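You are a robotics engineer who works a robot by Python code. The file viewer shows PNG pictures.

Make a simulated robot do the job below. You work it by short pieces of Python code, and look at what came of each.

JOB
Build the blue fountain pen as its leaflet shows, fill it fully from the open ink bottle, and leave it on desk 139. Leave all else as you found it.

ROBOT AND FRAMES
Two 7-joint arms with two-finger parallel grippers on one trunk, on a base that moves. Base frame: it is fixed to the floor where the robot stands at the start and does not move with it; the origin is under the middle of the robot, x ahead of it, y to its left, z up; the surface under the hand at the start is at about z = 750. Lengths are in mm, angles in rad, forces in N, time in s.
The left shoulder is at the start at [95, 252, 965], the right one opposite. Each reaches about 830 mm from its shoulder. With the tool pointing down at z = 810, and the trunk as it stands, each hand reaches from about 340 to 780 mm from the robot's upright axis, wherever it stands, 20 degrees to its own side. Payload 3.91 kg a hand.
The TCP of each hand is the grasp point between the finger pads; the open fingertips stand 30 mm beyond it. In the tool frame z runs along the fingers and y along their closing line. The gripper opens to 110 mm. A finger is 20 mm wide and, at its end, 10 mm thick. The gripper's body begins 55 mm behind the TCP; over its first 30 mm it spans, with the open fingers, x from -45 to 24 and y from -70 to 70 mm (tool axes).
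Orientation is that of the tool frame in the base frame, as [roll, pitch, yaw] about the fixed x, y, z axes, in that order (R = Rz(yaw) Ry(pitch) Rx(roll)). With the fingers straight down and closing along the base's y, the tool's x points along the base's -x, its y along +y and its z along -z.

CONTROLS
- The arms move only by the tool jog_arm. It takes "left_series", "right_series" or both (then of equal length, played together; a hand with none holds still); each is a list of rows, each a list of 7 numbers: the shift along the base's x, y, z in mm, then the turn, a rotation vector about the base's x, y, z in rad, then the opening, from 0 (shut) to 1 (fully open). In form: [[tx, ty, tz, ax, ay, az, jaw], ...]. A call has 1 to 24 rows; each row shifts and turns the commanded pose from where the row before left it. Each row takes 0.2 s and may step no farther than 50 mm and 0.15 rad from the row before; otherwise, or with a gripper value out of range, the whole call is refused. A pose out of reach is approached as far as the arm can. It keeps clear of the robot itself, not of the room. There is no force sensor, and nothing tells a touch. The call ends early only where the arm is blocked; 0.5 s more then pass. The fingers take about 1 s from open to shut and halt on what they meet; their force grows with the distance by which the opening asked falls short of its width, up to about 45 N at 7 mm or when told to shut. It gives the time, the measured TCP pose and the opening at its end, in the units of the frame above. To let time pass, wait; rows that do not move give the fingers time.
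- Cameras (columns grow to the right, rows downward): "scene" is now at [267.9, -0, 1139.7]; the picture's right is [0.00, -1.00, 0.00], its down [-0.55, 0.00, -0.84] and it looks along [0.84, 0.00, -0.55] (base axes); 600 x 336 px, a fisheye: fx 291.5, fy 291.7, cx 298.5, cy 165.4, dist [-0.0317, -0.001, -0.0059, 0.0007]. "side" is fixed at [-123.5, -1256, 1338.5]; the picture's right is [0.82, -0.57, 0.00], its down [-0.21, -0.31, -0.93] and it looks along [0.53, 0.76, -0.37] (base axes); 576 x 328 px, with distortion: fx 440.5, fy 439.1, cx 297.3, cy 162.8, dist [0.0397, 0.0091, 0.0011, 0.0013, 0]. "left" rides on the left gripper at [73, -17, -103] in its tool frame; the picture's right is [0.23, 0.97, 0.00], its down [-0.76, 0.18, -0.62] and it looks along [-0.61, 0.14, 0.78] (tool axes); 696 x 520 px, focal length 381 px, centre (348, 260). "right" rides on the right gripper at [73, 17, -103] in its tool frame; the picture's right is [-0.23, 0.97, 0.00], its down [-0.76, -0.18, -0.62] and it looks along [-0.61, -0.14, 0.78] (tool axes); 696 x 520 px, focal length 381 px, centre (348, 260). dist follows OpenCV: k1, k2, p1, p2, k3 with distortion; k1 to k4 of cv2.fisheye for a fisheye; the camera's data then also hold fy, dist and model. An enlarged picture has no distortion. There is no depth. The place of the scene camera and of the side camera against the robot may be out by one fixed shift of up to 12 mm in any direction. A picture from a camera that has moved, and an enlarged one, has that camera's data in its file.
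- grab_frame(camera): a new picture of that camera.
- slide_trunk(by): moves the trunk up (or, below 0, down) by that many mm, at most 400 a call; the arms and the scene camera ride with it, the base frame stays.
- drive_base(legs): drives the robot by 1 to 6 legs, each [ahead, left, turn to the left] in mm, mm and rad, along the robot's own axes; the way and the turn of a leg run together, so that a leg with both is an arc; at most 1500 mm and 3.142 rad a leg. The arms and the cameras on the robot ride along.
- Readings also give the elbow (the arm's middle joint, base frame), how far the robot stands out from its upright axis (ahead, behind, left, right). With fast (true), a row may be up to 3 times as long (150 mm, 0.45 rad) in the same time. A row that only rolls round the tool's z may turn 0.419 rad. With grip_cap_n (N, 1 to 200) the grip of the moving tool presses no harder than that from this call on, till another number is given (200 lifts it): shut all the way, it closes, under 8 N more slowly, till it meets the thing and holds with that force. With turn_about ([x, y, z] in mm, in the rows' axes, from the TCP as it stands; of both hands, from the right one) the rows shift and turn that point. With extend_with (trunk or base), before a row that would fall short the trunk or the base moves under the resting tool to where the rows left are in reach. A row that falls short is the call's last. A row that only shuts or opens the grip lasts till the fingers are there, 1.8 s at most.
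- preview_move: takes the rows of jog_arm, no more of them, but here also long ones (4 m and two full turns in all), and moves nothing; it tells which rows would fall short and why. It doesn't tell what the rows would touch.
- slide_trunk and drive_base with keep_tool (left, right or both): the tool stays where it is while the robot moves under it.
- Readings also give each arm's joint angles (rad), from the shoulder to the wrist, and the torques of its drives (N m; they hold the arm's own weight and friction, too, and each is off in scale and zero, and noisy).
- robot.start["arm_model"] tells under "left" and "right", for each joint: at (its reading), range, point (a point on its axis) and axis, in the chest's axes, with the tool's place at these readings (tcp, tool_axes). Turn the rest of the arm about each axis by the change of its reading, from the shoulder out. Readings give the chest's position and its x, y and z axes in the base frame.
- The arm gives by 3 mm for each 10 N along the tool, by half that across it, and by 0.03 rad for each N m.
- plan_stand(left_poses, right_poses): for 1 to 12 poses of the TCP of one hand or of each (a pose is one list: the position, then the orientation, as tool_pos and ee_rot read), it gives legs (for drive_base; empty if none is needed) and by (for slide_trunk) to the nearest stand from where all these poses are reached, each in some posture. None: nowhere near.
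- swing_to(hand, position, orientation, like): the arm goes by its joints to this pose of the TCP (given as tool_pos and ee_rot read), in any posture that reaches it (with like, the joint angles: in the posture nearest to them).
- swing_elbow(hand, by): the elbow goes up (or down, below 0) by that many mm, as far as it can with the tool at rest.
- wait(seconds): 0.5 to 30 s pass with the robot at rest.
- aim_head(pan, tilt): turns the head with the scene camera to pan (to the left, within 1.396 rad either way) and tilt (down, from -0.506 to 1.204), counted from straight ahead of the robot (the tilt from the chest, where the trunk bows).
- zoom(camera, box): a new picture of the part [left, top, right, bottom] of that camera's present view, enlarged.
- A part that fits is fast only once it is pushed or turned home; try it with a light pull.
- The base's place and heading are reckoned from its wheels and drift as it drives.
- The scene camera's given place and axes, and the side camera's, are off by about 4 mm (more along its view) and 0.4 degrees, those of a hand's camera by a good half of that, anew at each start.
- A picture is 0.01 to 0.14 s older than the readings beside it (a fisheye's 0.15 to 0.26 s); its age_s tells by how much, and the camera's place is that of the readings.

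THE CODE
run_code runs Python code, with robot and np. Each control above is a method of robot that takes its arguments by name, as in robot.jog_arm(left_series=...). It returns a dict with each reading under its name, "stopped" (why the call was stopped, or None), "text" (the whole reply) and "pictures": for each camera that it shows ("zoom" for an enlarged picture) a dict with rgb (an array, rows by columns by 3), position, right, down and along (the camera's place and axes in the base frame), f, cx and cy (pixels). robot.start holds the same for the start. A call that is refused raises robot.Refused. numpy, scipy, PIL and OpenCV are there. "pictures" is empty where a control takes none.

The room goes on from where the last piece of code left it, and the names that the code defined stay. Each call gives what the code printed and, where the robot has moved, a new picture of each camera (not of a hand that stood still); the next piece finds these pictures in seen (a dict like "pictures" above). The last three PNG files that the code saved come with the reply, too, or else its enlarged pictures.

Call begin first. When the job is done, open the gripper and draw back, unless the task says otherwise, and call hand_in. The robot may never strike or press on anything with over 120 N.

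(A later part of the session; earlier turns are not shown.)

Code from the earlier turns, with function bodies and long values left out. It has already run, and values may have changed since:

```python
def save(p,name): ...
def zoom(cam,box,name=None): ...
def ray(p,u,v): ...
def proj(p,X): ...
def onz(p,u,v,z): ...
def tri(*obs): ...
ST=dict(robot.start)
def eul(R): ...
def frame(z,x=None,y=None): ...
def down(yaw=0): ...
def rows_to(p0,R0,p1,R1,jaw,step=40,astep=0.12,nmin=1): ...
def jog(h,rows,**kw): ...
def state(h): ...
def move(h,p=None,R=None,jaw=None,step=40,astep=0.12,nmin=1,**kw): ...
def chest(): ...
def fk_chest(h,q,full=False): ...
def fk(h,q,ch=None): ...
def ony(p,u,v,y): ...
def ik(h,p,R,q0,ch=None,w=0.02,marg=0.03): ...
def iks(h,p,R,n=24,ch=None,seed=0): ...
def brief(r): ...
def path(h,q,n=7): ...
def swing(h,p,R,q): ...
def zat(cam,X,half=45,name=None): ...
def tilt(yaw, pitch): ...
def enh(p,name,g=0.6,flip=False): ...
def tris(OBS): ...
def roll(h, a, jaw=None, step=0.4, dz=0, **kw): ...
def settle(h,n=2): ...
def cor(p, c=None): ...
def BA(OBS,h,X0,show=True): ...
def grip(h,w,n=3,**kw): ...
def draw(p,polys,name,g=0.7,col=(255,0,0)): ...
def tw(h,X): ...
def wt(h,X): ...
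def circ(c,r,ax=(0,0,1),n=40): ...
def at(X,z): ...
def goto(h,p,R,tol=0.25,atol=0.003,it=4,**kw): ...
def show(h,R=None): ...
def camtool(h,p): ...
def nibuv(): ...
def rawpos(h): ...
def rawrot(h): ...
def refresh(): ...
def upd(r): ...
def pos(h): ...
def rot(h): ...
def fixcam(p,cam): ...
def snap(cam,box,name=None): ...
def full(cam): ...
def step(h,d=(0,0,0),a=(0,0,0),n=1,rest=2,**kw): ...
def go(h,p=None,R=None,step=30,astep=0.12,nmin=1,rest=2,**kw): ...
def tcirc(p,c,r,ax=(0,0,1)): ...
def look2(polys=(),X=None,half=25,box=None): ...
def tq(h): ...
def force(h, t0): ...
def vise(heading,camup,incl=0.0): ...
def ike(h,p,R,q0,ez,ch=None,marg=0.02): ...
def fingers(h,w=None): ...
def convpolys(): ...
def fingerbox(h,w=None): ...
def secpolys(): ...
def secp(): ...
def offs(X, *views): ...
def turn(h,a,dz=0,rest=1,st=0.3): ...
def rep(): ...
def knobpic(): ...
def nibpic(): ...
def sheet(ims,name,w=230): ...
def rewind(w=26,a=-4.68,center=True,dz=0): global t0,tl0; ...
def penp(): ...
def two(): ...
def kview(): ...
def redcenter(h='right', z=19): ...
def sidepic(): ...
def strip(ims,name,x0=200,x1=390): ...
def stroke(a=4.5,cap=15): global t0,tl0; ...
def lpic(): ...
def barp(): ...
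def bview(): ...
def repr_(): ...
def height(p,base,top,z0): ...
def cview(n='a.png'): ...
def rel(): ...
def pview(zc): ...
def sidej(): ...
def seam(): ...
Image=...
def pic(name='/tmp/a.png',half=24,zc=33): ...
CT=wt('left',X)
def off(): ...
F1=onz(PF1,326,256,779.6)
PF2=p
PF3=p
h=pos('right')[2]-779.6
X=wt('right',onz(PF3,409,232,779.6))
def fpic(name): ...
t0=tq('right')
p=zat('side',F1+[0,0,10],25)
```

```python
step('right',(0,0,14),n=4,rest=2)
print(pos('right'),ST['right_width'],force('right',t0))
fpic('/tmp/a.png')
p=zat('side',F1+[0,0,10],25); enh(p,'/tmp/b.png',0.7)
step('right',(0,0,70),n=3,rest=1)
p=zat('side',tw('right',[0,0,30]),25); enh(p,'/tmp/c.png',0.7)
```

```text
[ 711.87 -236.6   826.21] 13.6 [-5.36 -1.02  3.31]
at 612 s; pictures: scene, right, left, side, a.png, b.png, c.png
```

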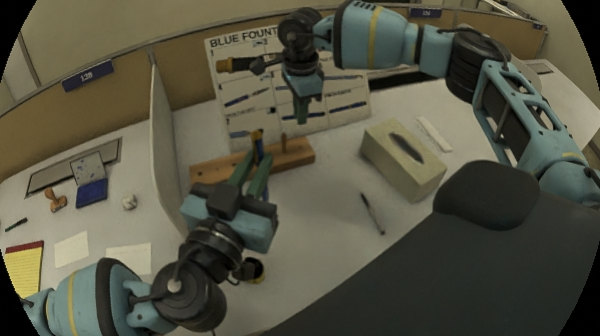

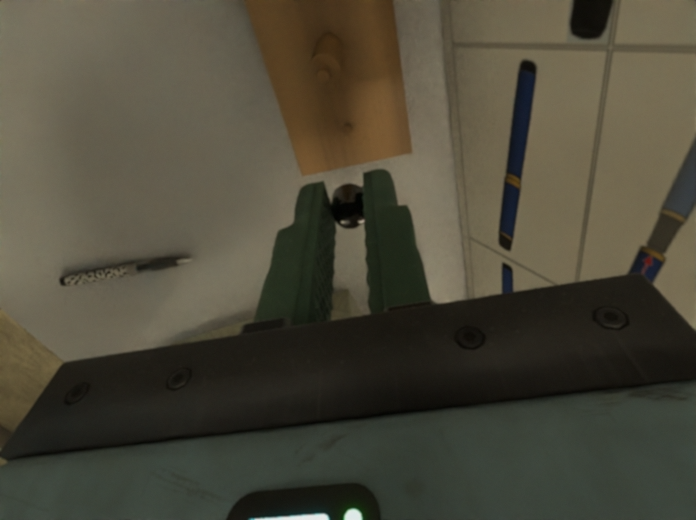

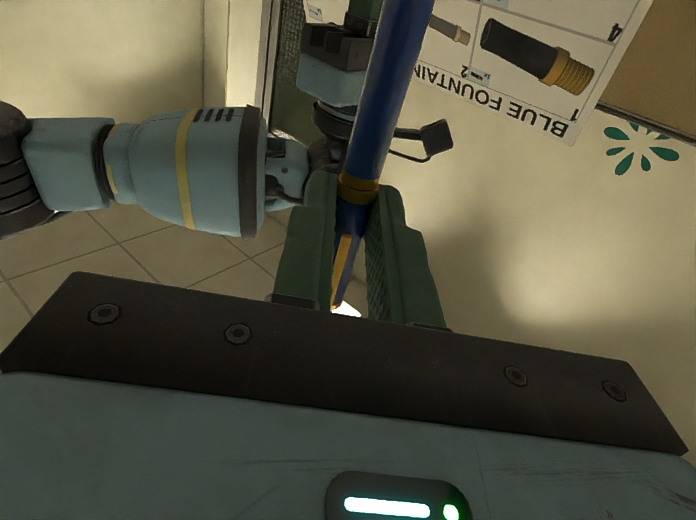

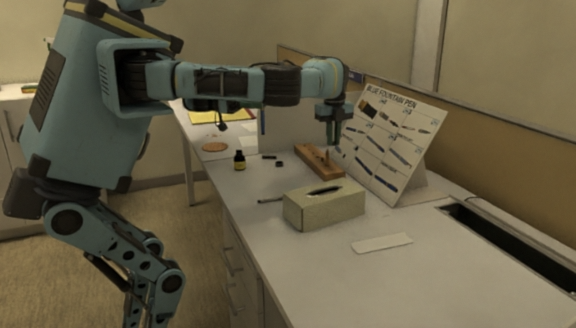

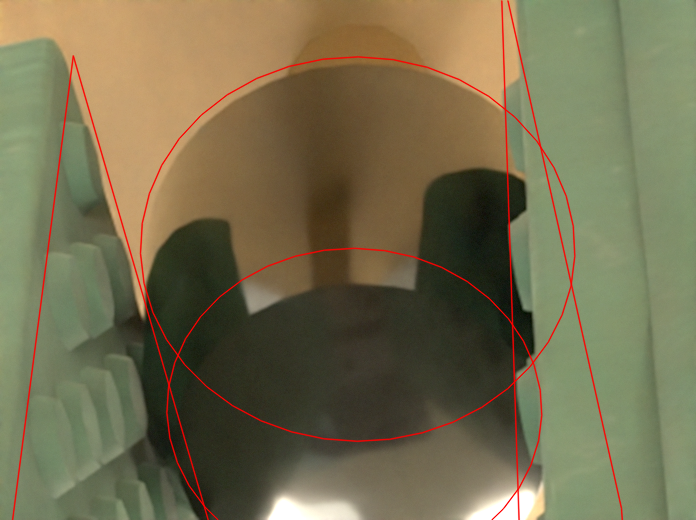

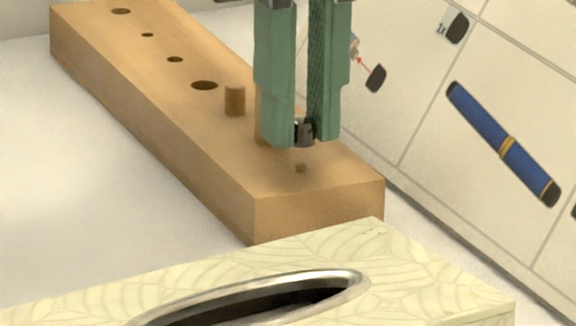

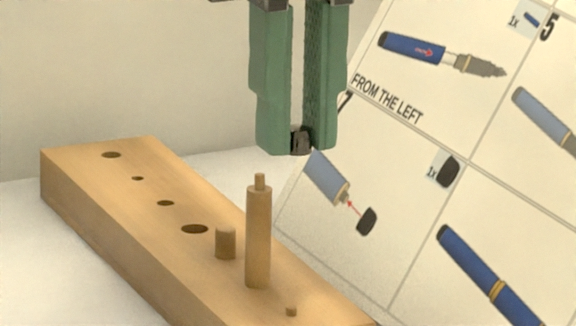

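```python
FB=np.array([-0.2,0,32.0])
go('right',[660,-150,1060],down(-1.3))
c=tw('left',CT)
RK=down(-1.1)
go('right',c+[0,0,32+8.7+40],RK)
c=tw('left',CT)
go('right',c+[0,0,32+8.7+12],RK)
def off(): return wt('right',tw('left',CT))-FB
print(off())
def pic(name='/tmp/a.png',half=24,zc=38):
    c=tw('left',CT)
    p=cor(zat('right',tw('right',[0,0,zc]),half))
    h=wt('right',c)[2]
    draw(p,[circ(tw('right',FB),7.1),circ(c+[0,0,2],7.3),circ(c+[0,0,8.7],1.9),circ(tw('right',[FB[0],FB[1],h-2]),7.3)],name)
    return p,c
pp,c=pic(zc=44)
p=zat('side',c+[0,0,10],25); enh(p,'/tmp/b.png',0.7)
p=zat('scene',c+[0,0,10],25); enh(p,'/tmp/c.png',0.7)
state('right')
```

```text
right at [ 654.81 -151.39 1060.67] err [-5.19 -1.39  0.67] [0.0055, -0.0034, 0.0043] raw [ 1.09 -0.21 -1.77] w 13.6
right at [ 563.85  -58.42 1106.34] err [ 5.53  1.16 -2.4 ] [-0.0009, 0.0079, 0.0016] raw [0.05 1.22 0.46] w 13.6
right at [ 558.01  -59.76 1080.5 ] err [-1.01 -0.39  0.37] [0.0027, -0.0073, 0.0017] raw [-0.21 -0.74  0.7 ] w 13.6
[ 0.61  0.83 20.93]
right [ 558.01  -59.76 1080.5 ] [3.134, -0.001, 2.045] w 13.6 q [2.299, 0.696, -1.445, 1.953, -1.285, 1.756, -0.75] elb [447.7, -338.8, 1205.7]
at 616 s; pictures: scene, right, left, side, a.png, b.png, c.png
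```

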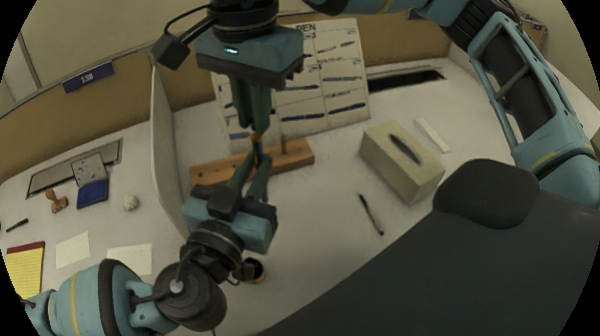

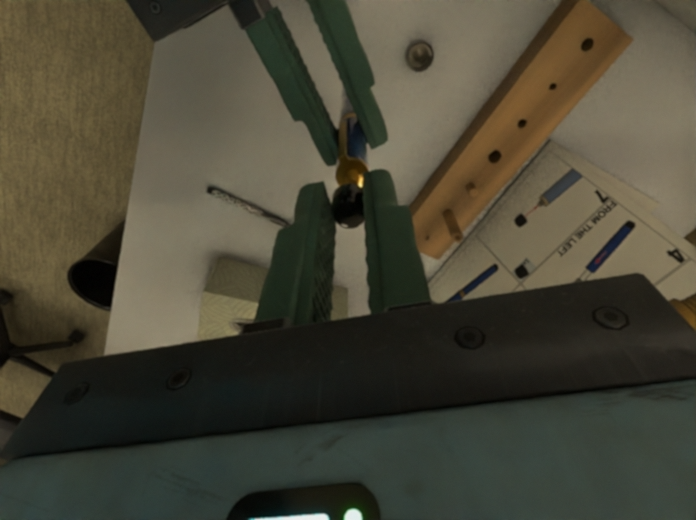

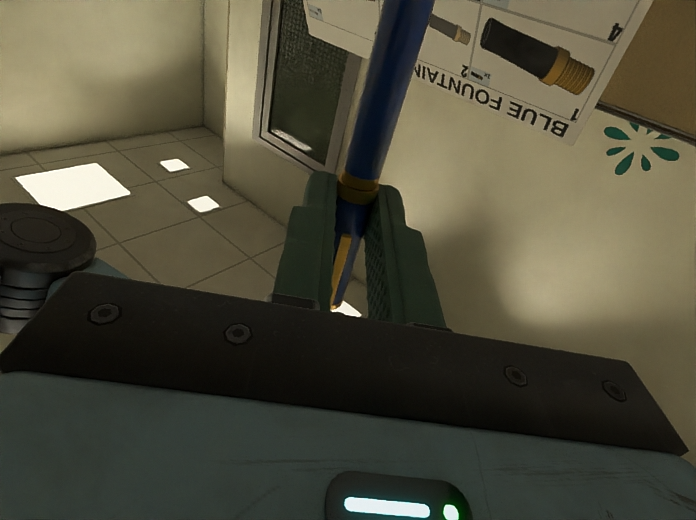

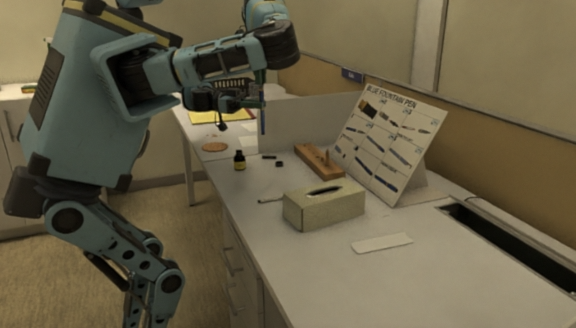

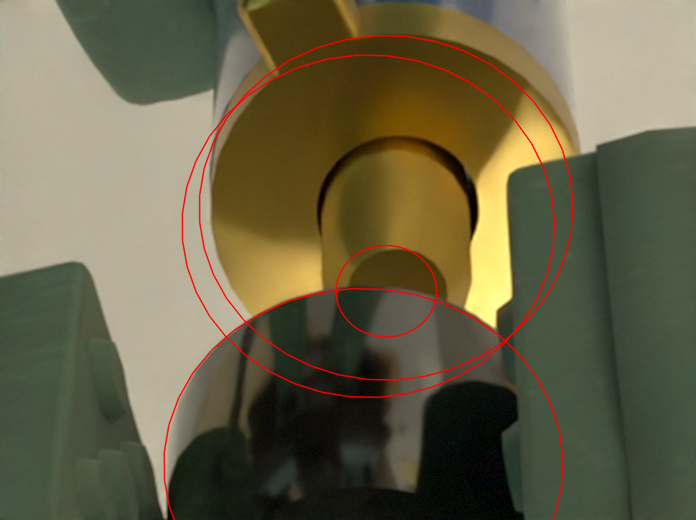

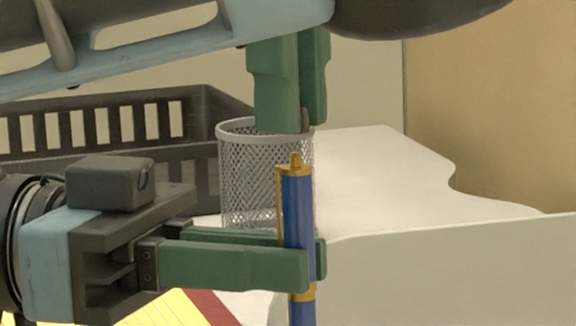

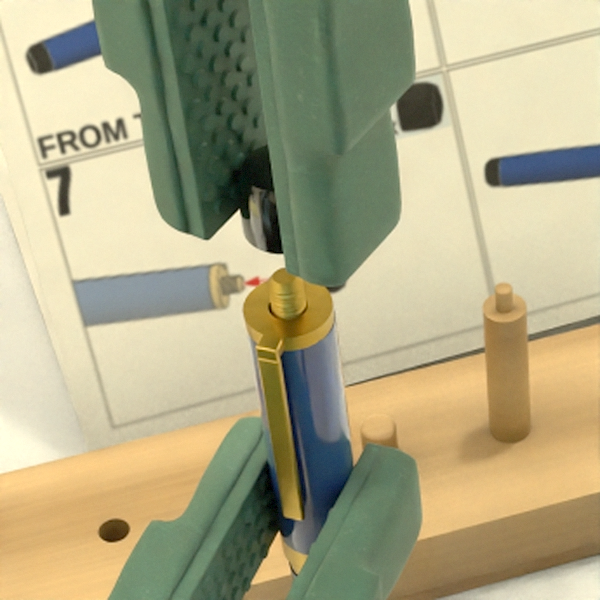

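```python
X=onz(pp,397,294,c[2]+8.7); o=wt('right',X)-FB; print(o, wt('left',X))
step('right',rot('right').apply([o[0],o[1],0]),n=1,rest=1)
turn('right',-1.55,rest=3)
state('right'); print(off())
pp,c=pic(zc=44)
p=zat('side',c+[0,0,10],25); enh(p,'/tmp/b.png',0.7)
p=zat('scene',c+[0,0,10],25); enh(p,'/tmp/c.png',0.7)
```

```text
[-0.37  1.42 12.23] [-54.1    0.54  22.15]
right [ 557.42  -56.9  1079.42] [3.142, 0.002, -2.691] w 13.6 q [2.232, 0.682, -1.381, 1.951, -1.314, 1.798, -2.283] elb [453.1, -336.9, 1189.2]
[-0.26 -2.21 19.93]
at 619 s; pictures: scene, right, left, side, a.png, b.png, c.png
```

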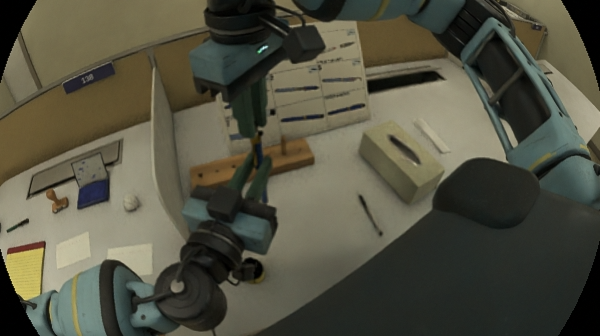

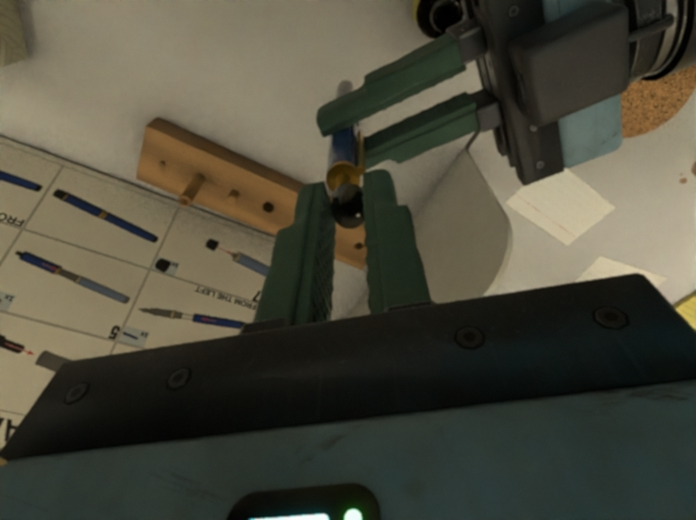

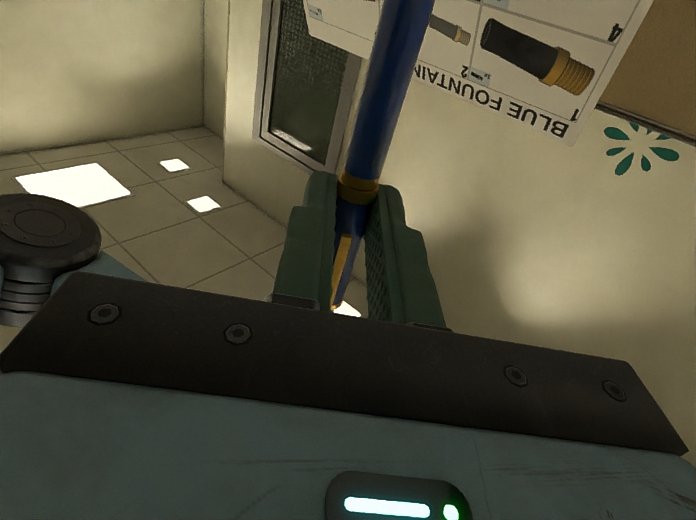

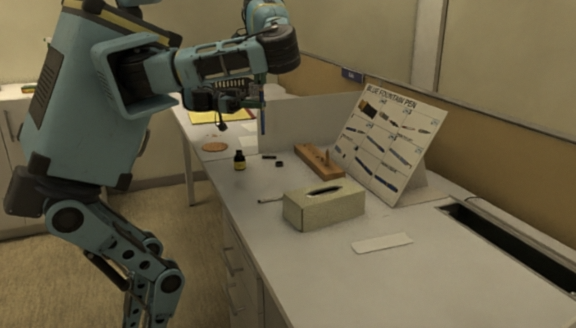

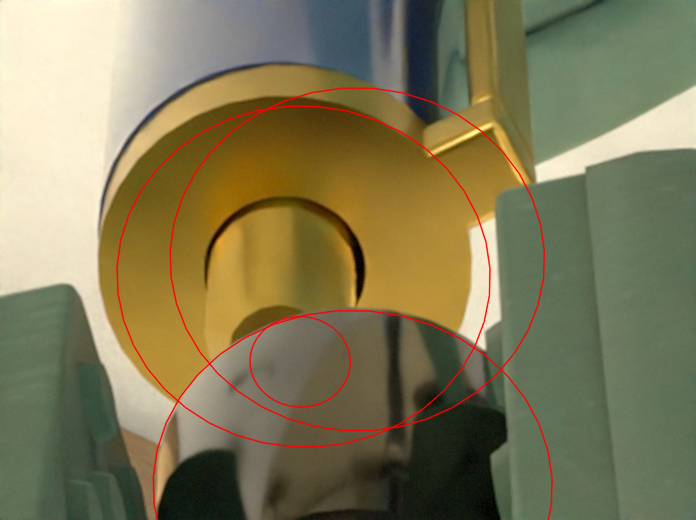

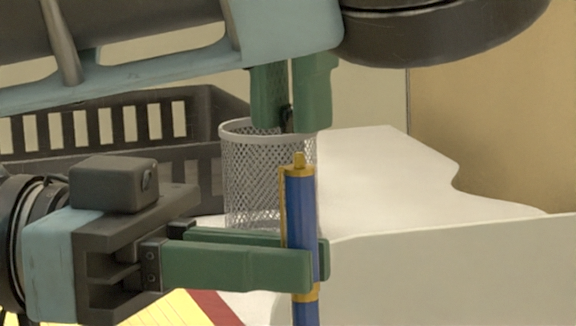

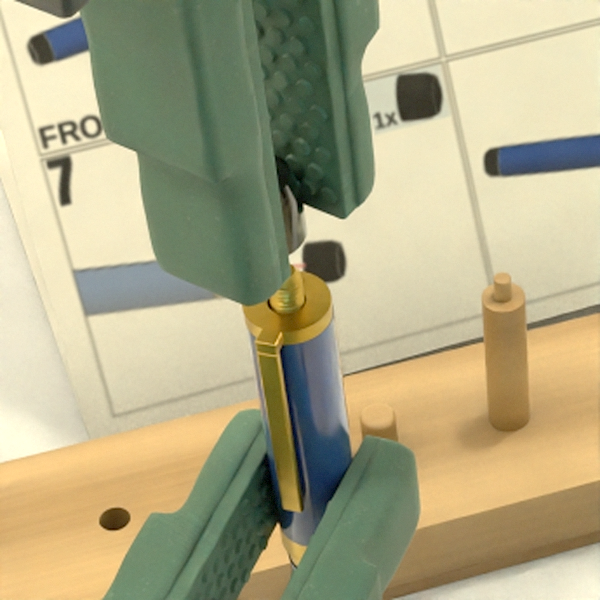

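```python
print(proj(pp,c+[0,0,8.7]))
```

```text
[293.72 344.56]
at 619 s; pictures: none, as the robot has not moved
```

```python
def ont(p,u,v,zt,h='right'):
    o,d=ray(p,u,v); o=wt(h,o); d=rot(h).inv().apply(d); return o+d*(zt-o[2])/d[2]
uv=proj(cor(pp),tw('right',FB)); print(uv)
FB=ont(pp,uv[0],uv[1],32.0); print('FB',FB)
X=onz(pp,283,267,c[2]+2); o=wt('right',X)-FB; print(o, wt('left',X))
def pic(name='/tmp/a.png',half=24,zc=38):
    c=tw('left',CT)
    p=zat('right',tw('right',[0,0,zc]),half)
    h=wt('right',c)[2]
    draw(p,[circ(tw('right',FB),7.1),circ(c+[0,0,2],7.3),circ(tw('right',[FB[0],FB[1],h-2]),7.3)],name,col=None)
    return cor(p),c
step('right',rot('right').apply([o[0],o[1]*0.85,8]),n=3,rest=3)
print(off())
pp,c=pic(zc=38)
p=zat('side',c+[0,0,10],25); enh(p,'/tmp/b.png',0.7)
p=zat('scene',c+[0,0,10],25); enh(p,'/tmp/c.png',0.7)
```

```text
[352.09 491.29]
FB [-1.04  0.01 32.  ]
[ 0.62 -2.75 17.93] [-47.4    0.05  21.61]
[-0.14  0.45 13.47]
at 620 s; pictures: scene, right, left, side, a.png, b.png, c.png
```

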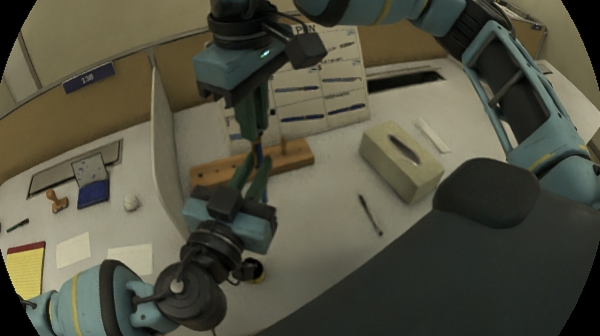

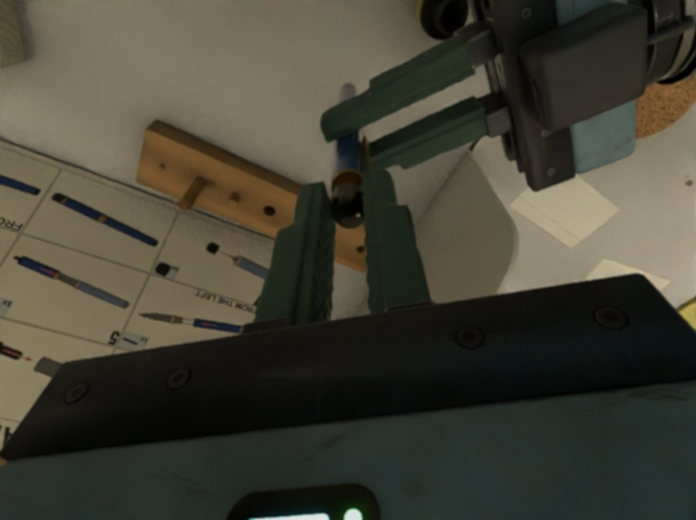

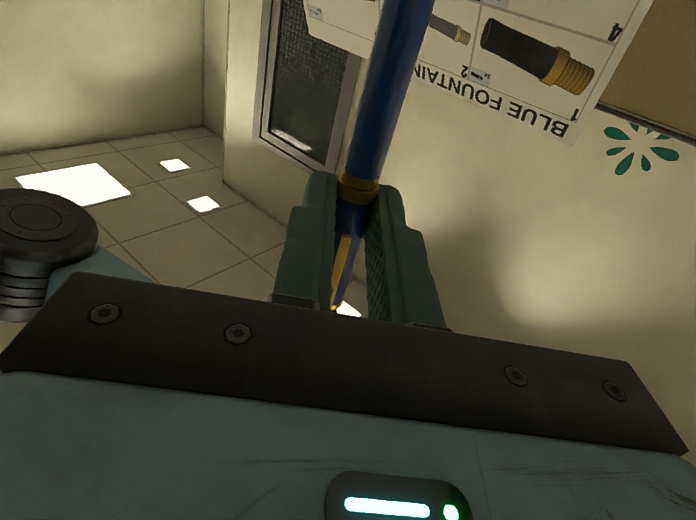

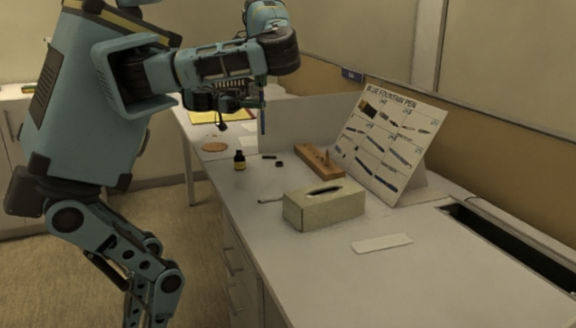

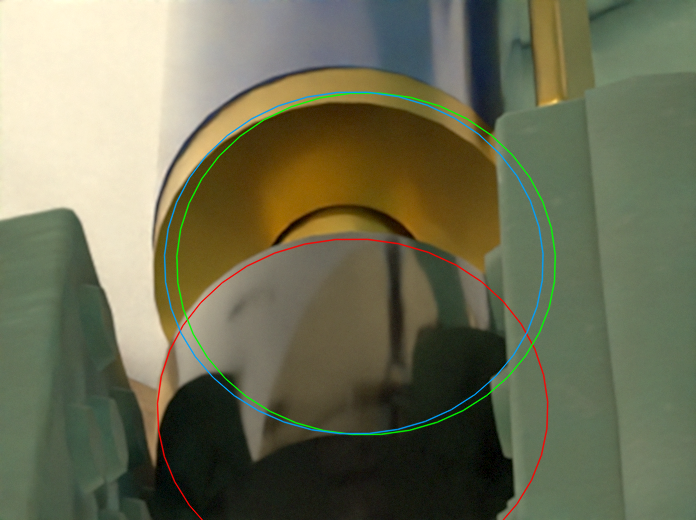

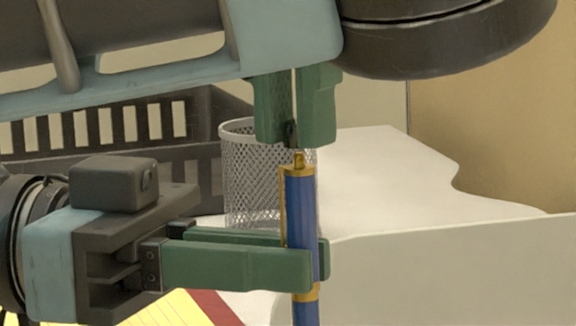

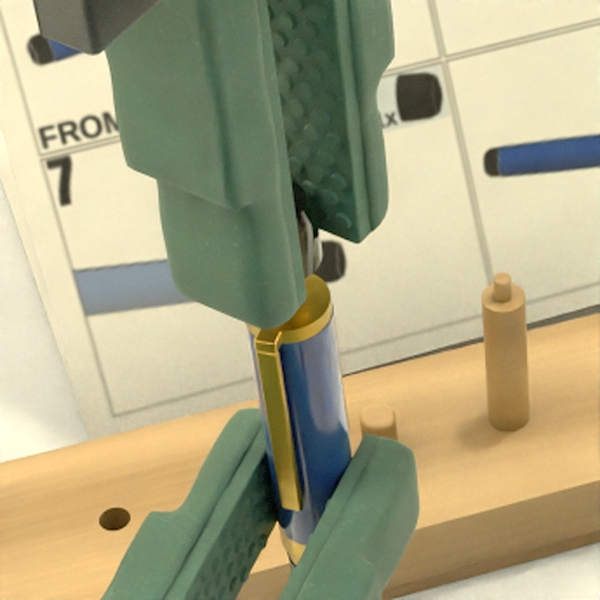

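```python
t0=tq('right'); tl0=tq('left')
step('right',rot('right').apply([-0.5,-0.4,3]),n=2,rest=3)
print(off(),force('right',t0),force('left',tl0))
t0=tq('right'); tl0=tq('left')
pp,c=pic('/tmp/a.png',zc=36)
step('right',rot('right').apply([0,0,3.5]),n=3,rest=3)
print(off(),force('right',t0),force('left',tl0))
pp,c=pic('/tmp/b.png',zc=36)
p=zat('side',c+[0,0,10],25); enh(p,'/tmp/c.png',0.7)
```

```text
[ 0.59  1.35 10.13] [0.86 0.6  0.42] [-0.04 -0.35  0.53]
[-0.38  0.74  6.53] [ 0.31  1.81 -0.19] [ 0.19 -0.28  0.57]
at 622 s; pictures: scene, right, left, side, a.png, b.png, c.png
```

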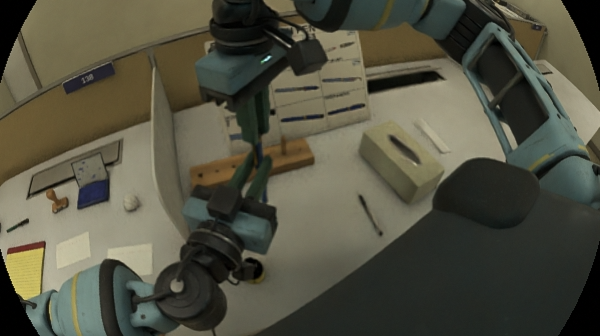

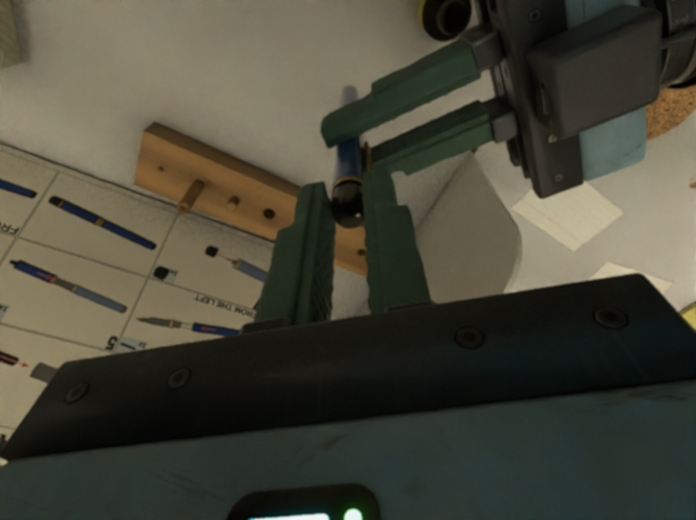

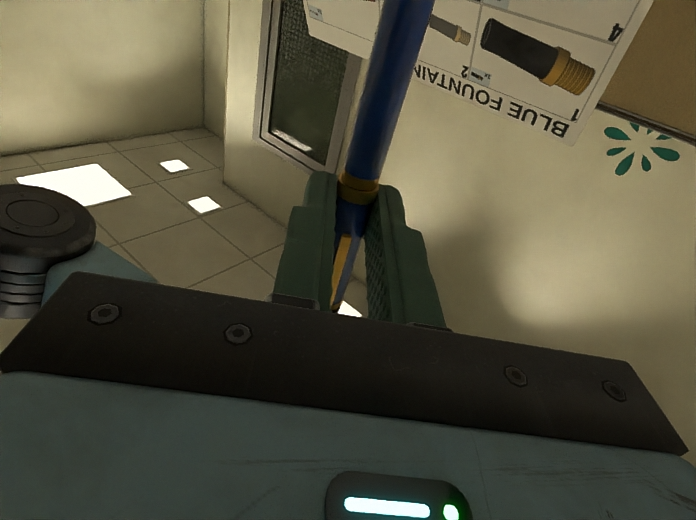

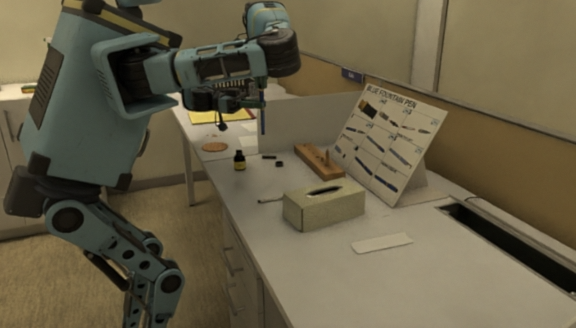

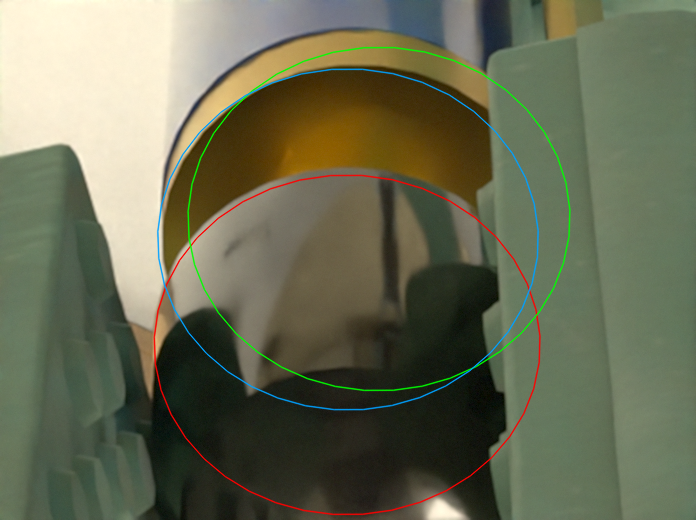

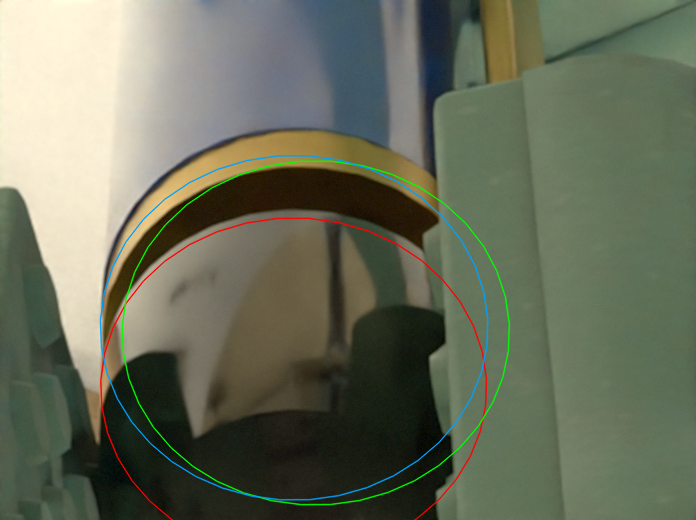

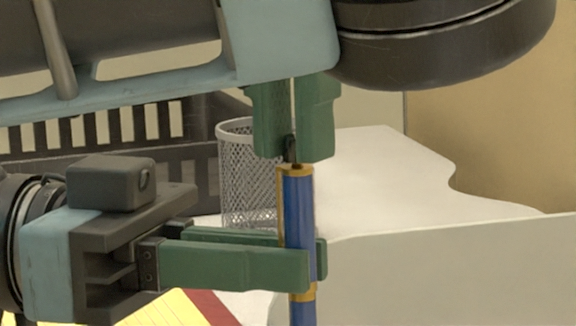

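```python
BOXF=[318,165,382,213]
def gp(): 
    p=snap('right',BOXF); a=p['rgb'].astype(float)/255
    return (np.clip(a/np.percentile(a,99.5),0,1)**0.7*255).astype(np.uint8)
ims=[gp()]
grip('right',0,2,grip_cap_n=25)
for i in range(2):
    step('right',(0,0,-1.5),n=1,rest=3)
    print(off(),force('right',t0),force('left',tl0),ST['right_width'])
    ims.append(gp())
Image.fromarray(np.hstack([im[:,100:560] for im in ims])).save('/tmp/a.png')
```

```text
right width 13.5 [ 558.1   -60.17 1066.26]
[-0.04  0.48  6.09] [0.24 0.38 2.67] [-0.09 -0.01 -4.11] 13.5
[0.66 0.63 6.55] [-0.34 -0.07  5.8 ] [ 0.79 -0.83 -7.46] 13.5
at 625 s; pictures: scene, left, side, a.png
```

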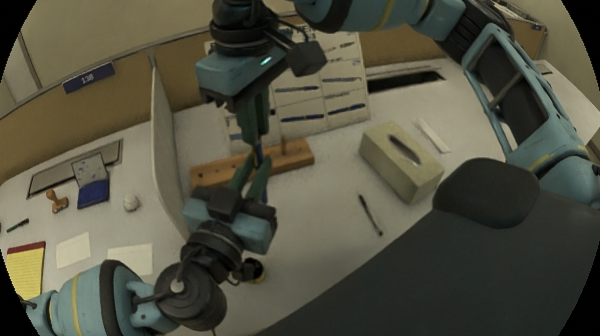

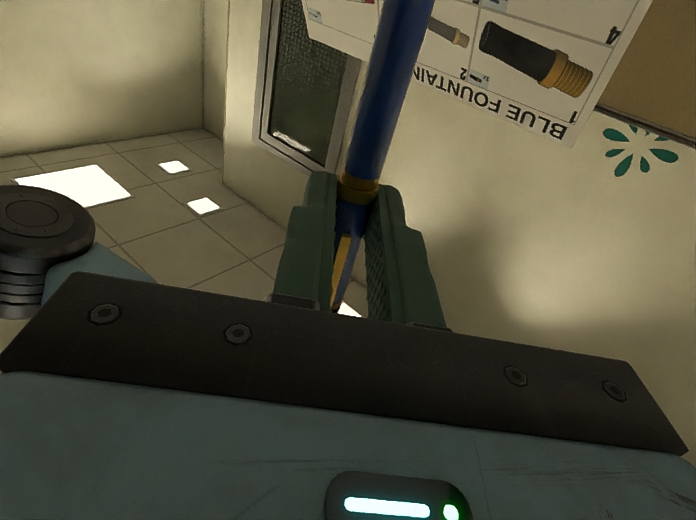

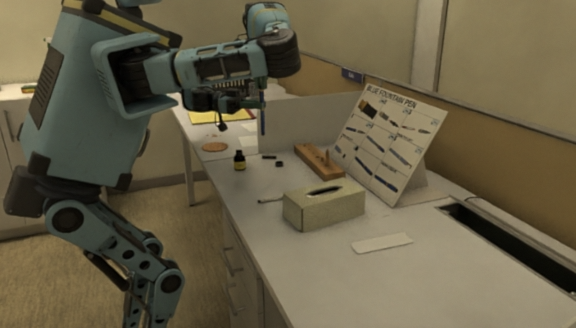

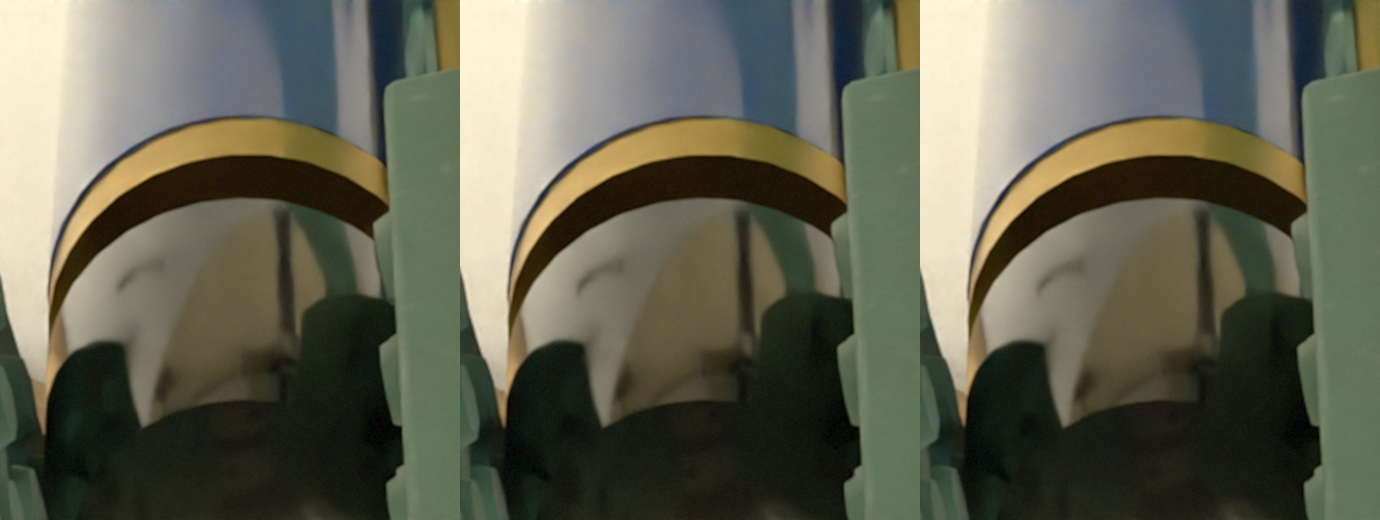

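```python
def rep2(): print('q7',round(ST['right_joint angles'][6],2),'off',off(),'F',force('right',t0),'FL',force('left',tl0),'t7',tq('right')[6],ST['right_width'],ST['left_width'])
ims=[]
rep2()
for i in range(4):
    turn('right',1.15,dz=0.15,rest=2)
    rep2(); ims.append(gp())
Image.fromarray(np.hstack([im[:,130:530] for im in ims])).save('/tmp/a.png')
c=tw('left',CT)
p=zat('side',c+[0,0,10],25); enh(p,'/tmp/b.png',0.7)
p=zat('scene',c+[0,0,10],25); enh(p,'/tmp/c.png',0.7)
```

```text
q7 -2.29 off [0.66 0.63 6.55] F [-0.34 -0.07  5.8 ] FL [ 0.79 -0.83 -7.46] t7 -0.01 13.5 14.2
q7 -1.15 off [ 0.17 -0.37  5.54] F [-1.16  0.29  4.18] FL [-0.14 -3.27 -6.92] t7 -0.03 13.5 14.2
q7 -0.02 off [-0.4  -0.95  5.33] F [-1.29 -0.93  6.89] FL [-1.75 -2.95 -6.06] t7 0.01 13.5 14.2
q7 1.1 off [-0.81 -0.44  5.45] F [-3.68 -4.31  7.92] FL [-1.74 -0.49 -6.09] t7 -0.02 13.5 14.2
q7 2.22 off [-1.11  0.35  5.56] F [-5.75 -7.29  8.44] FL [-1.01 -0.67 -6.78] t7 0.04 13.5 14.1
at 630 s; pictures: scene, right, left, side, a.png, b.png, c.png
```

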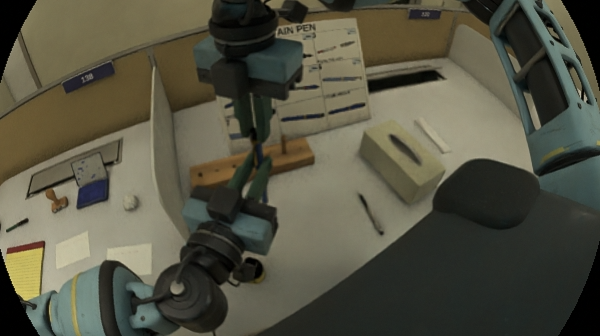

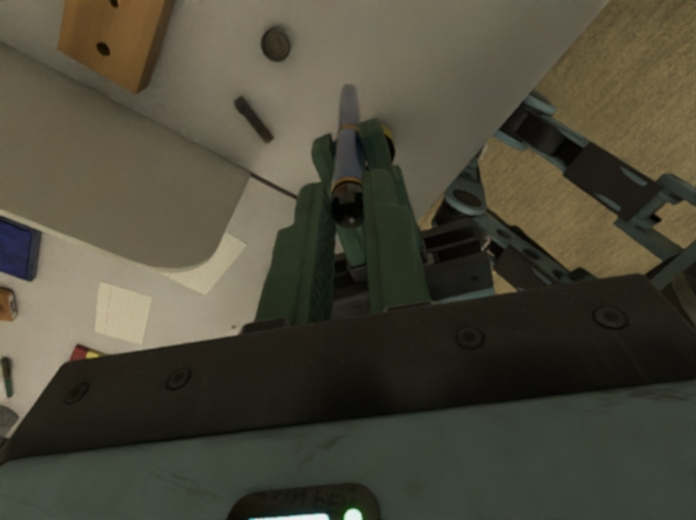

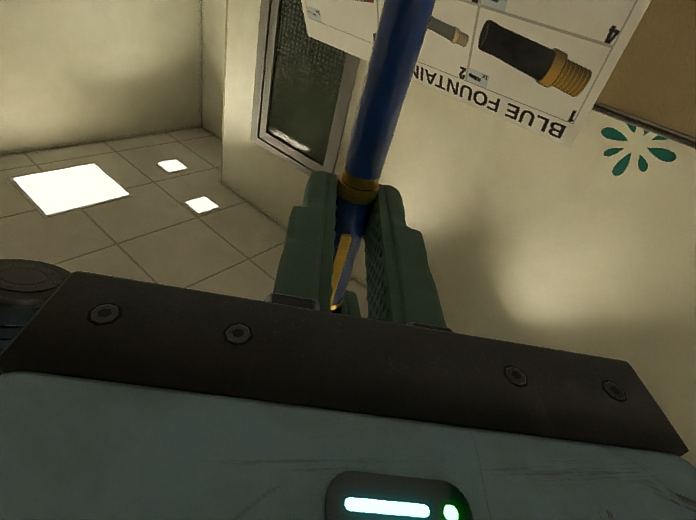

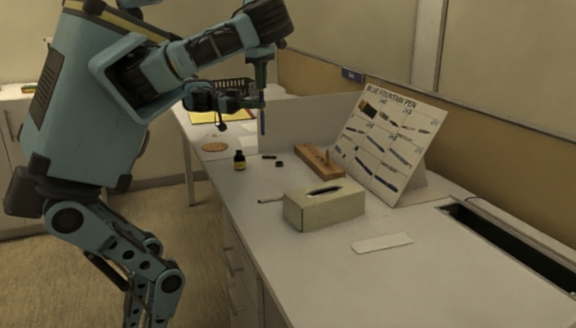

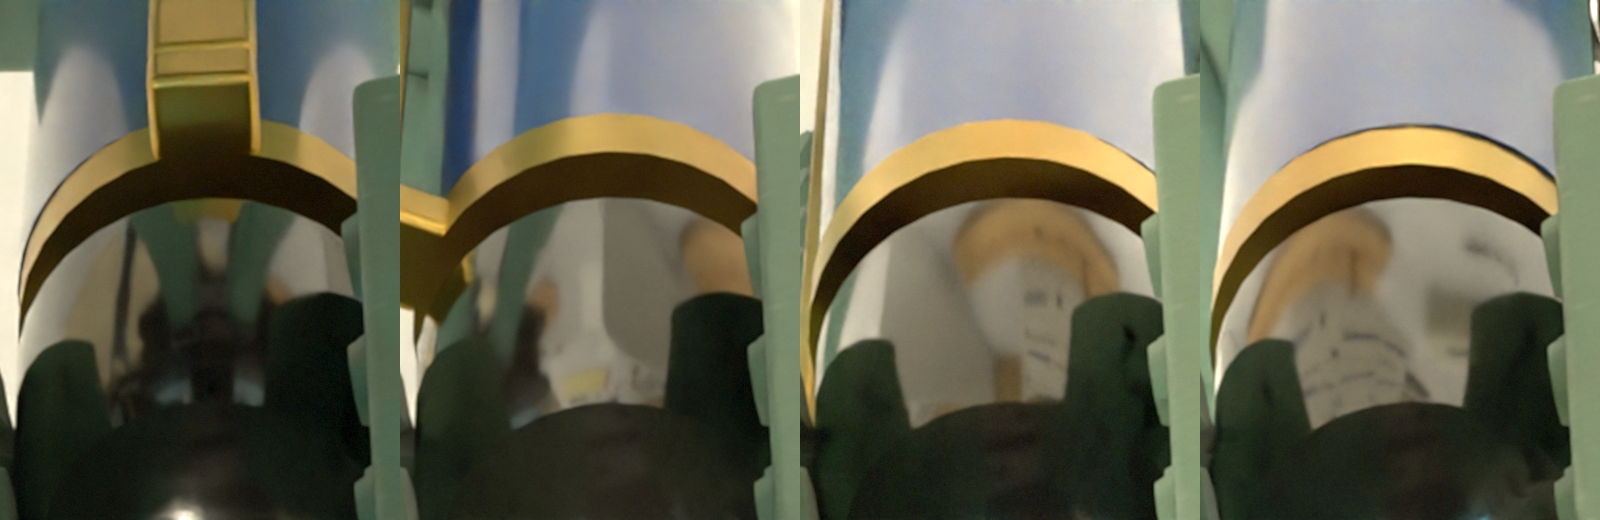

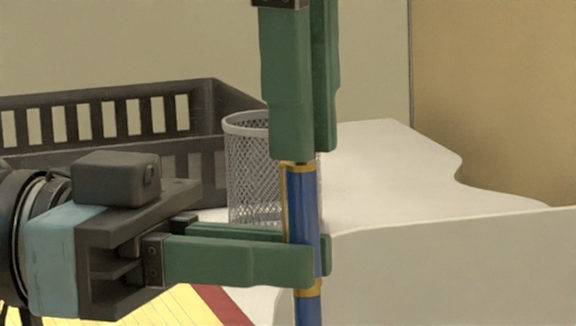

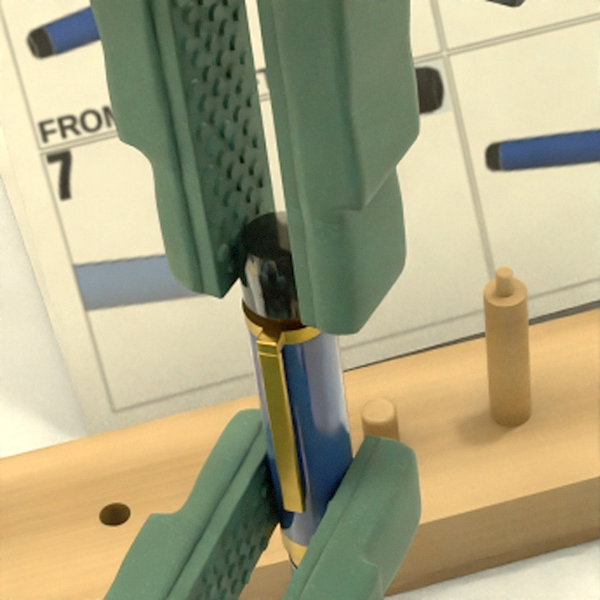

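```python
step('right',(0,0,3.2),n=2,rest=2); rep2()
grip('right',26,3)
turn('right',-4.6,rest=3,st=0.4); rep2()
pp,c=pic('/tmp/a.png',zc=32)
p=zat('side',c+[0,0,10],25); enh(p,'/tmp/b.png',0.7)
p=zat('scene',c+[0,0,10],25); enh(p,'/tmp/c.png',0.7)
```

```text
q7 2.22 off [-1.19  0.1   6.18] F [-4.52 -7.24  4.54] FL [-1.03  0.34  0.07] t7 0.02 13.5 14.1
right width 25.5 [ 558.5   -59.11 1066.1 ]
q7 -2.29 off [-0.13  1.26  4.32] F [ 1.49  1.28 -0.55] FL [ 0.88 -2.12 -1.24] t7 0.03 25.5 14.1
at 635 s; pictures: scene, right, left, side, a.png, b.png, c.png
```

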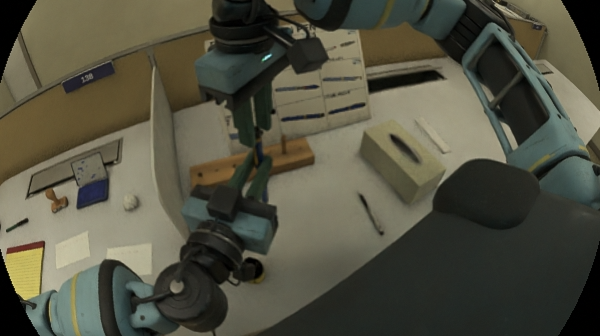

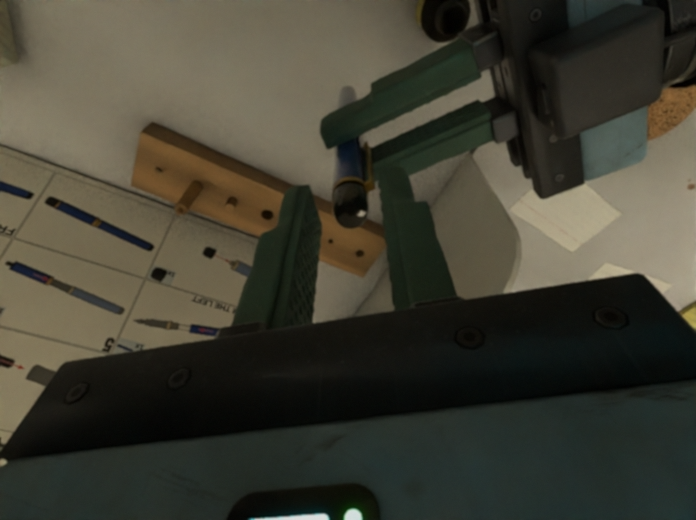

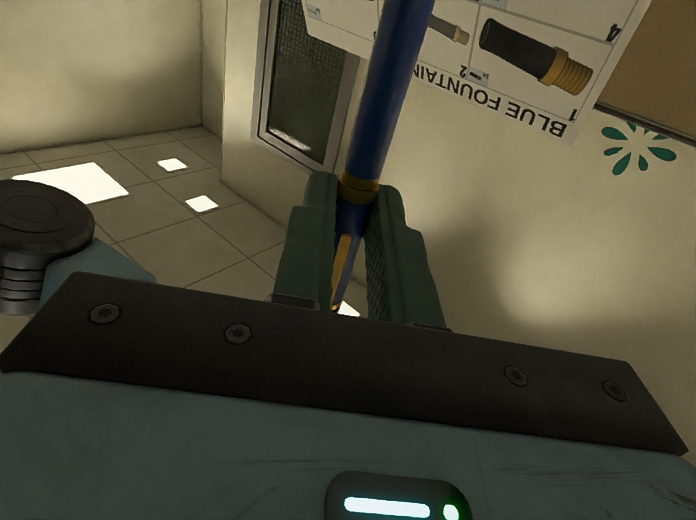

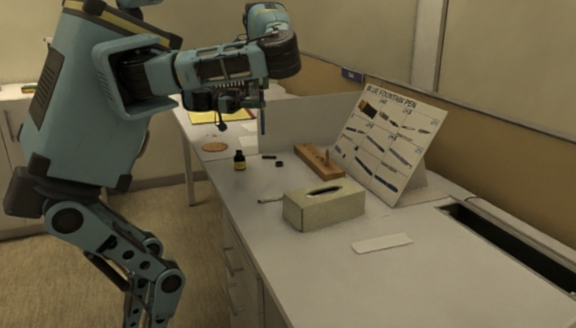

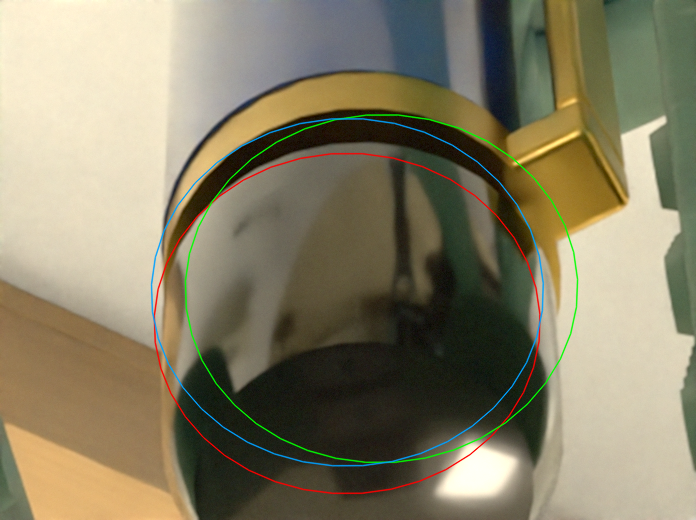

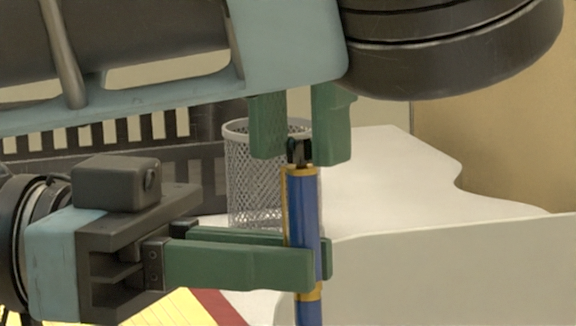

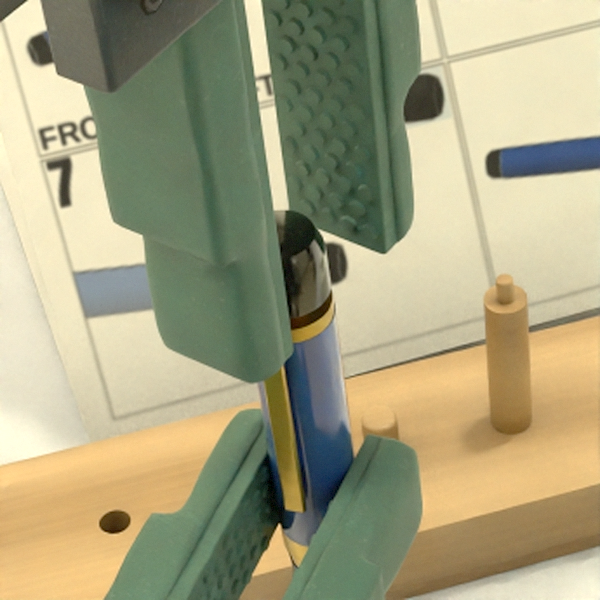

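```python
step('right',rot('right').apply([-0.6,0.6,0]),n=1,rest=2)
ims=[]
def stroke(N=25,dz=0.6,k=4,log=True):
    global t0,tl0
    t0=tq('right'); tl0=tq('left')
    grip('right',0,3,grip_cap_n=N); rep2(); ims.append(gp())
    for i in range(k):
        turn('right',4.6/k,dz=dz/k,rest=1)
        rep2()
    ims.append(gp())
def back():
    grip('right',26,3)
    turn('right',-4.6,rest=3,st=0.4); rep2()
stroke(); back(); ims.append(gp())
stroke(); back(); ims.append(gp())
Image.fromarray(np.vstack([np.hstack([im[30:330,130:560] for im in ims[:3]]),np.hstack([im[30:330,130:560] for im in ims[3:]])])).save('/tmp/a.png')
c=tw('left',CT)
p=zat('side',c+[0,0,10],25); enh(p,'/tmp/b.png',0.7)
p=zat('scene',c+[0,0,10],25); enh(p,'/tmp/c.png',0.7)
```

```text
right width 13.4 [ 558.73  -59.28 1064.72]
q7 -2.29 off [1.4  0.52 5.27] F [-0.03  0.81 -0.11] FL [-1.05  2.38 -0.15] t7 -0.01 13.4 14.1
q7 -1.15 off [1.64 0.29 5.27] F [-1.6   0.48 -1.87] FL [-0.66 -0.42 -0.05] t7 0.01 13.4 14.1
q7 -0.01 off [ 1.84 -0.31  3.54] F [-2.89 -0.77 -2.  ] FL [-1.36  2.36  2.56] t7 -0.04 13.4 14.1
q7 1.11 off [ 1.25 -0.13  5.36] F [-4.15 -3.73 -0.5 ] FL [-0.88  0.05  1.7 ] t7 -0.03 13.4 14.1
q7 2.23 off [0.64 0.26 4.31] F [-7.33 -4.1   1.63] FL [-0.95  1.01  1.27] t7 -0.01 13.4 14.1
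right width 25.8 [ 559.71  -58.37 1065.19]
q7 -2.29 off [0.12 1.4  4.9 ] F [-0.2  -0.19 -0.21] FL [-0.98  1.45  0.26] t7 0.02 25.8 14.1
right width 13.7 [ 558.49  -60.26 1065.76]
q7 -2.29 off [0.15 1.32 5.24] F [-0.18  0.83  0.37] FL [ 0.69 -1.51 -0.78] t7 -0.02 13.7 14.1
q7 -1.16 off [ 1.34 -0.91  5.48] F [-0.17  2.49 -0.5 ] FL [-1.27 -0.55 -1.02] t7 -0.07 13.7 14.1
q7 -0.01 off [ 0.38 -0.66  5.45] F [ 1.89  0.64 -1.4 ] FL [-2.17  1.04 -0.89] t7 -0.06 13.7 14.1
q7 1.11 off [-0.28 -0.45  5.77] F [-1.52 -0.76  2.15] FL [-0.78 -1.37 -1.58] t7 0.04 13.7 14.1
q7 2.24 off [-0.76  0.19  5.34] F [-3.84 -4.58  2.88] FL [-2.74  1.11 -0.1 ] t7 0.02 13.7 14.1
right width 25.8 [ 558.56  -59.78 1063.38]
q7 -2.29 off [1.2  0.93 4.8 ] F [-0.81 -0.23 -0.05] FL [0.25 0.53 0.06] t7 0.02 25.8 14.1
at 658 s; pictures: scene, side, a.png, b.png, c.png
```

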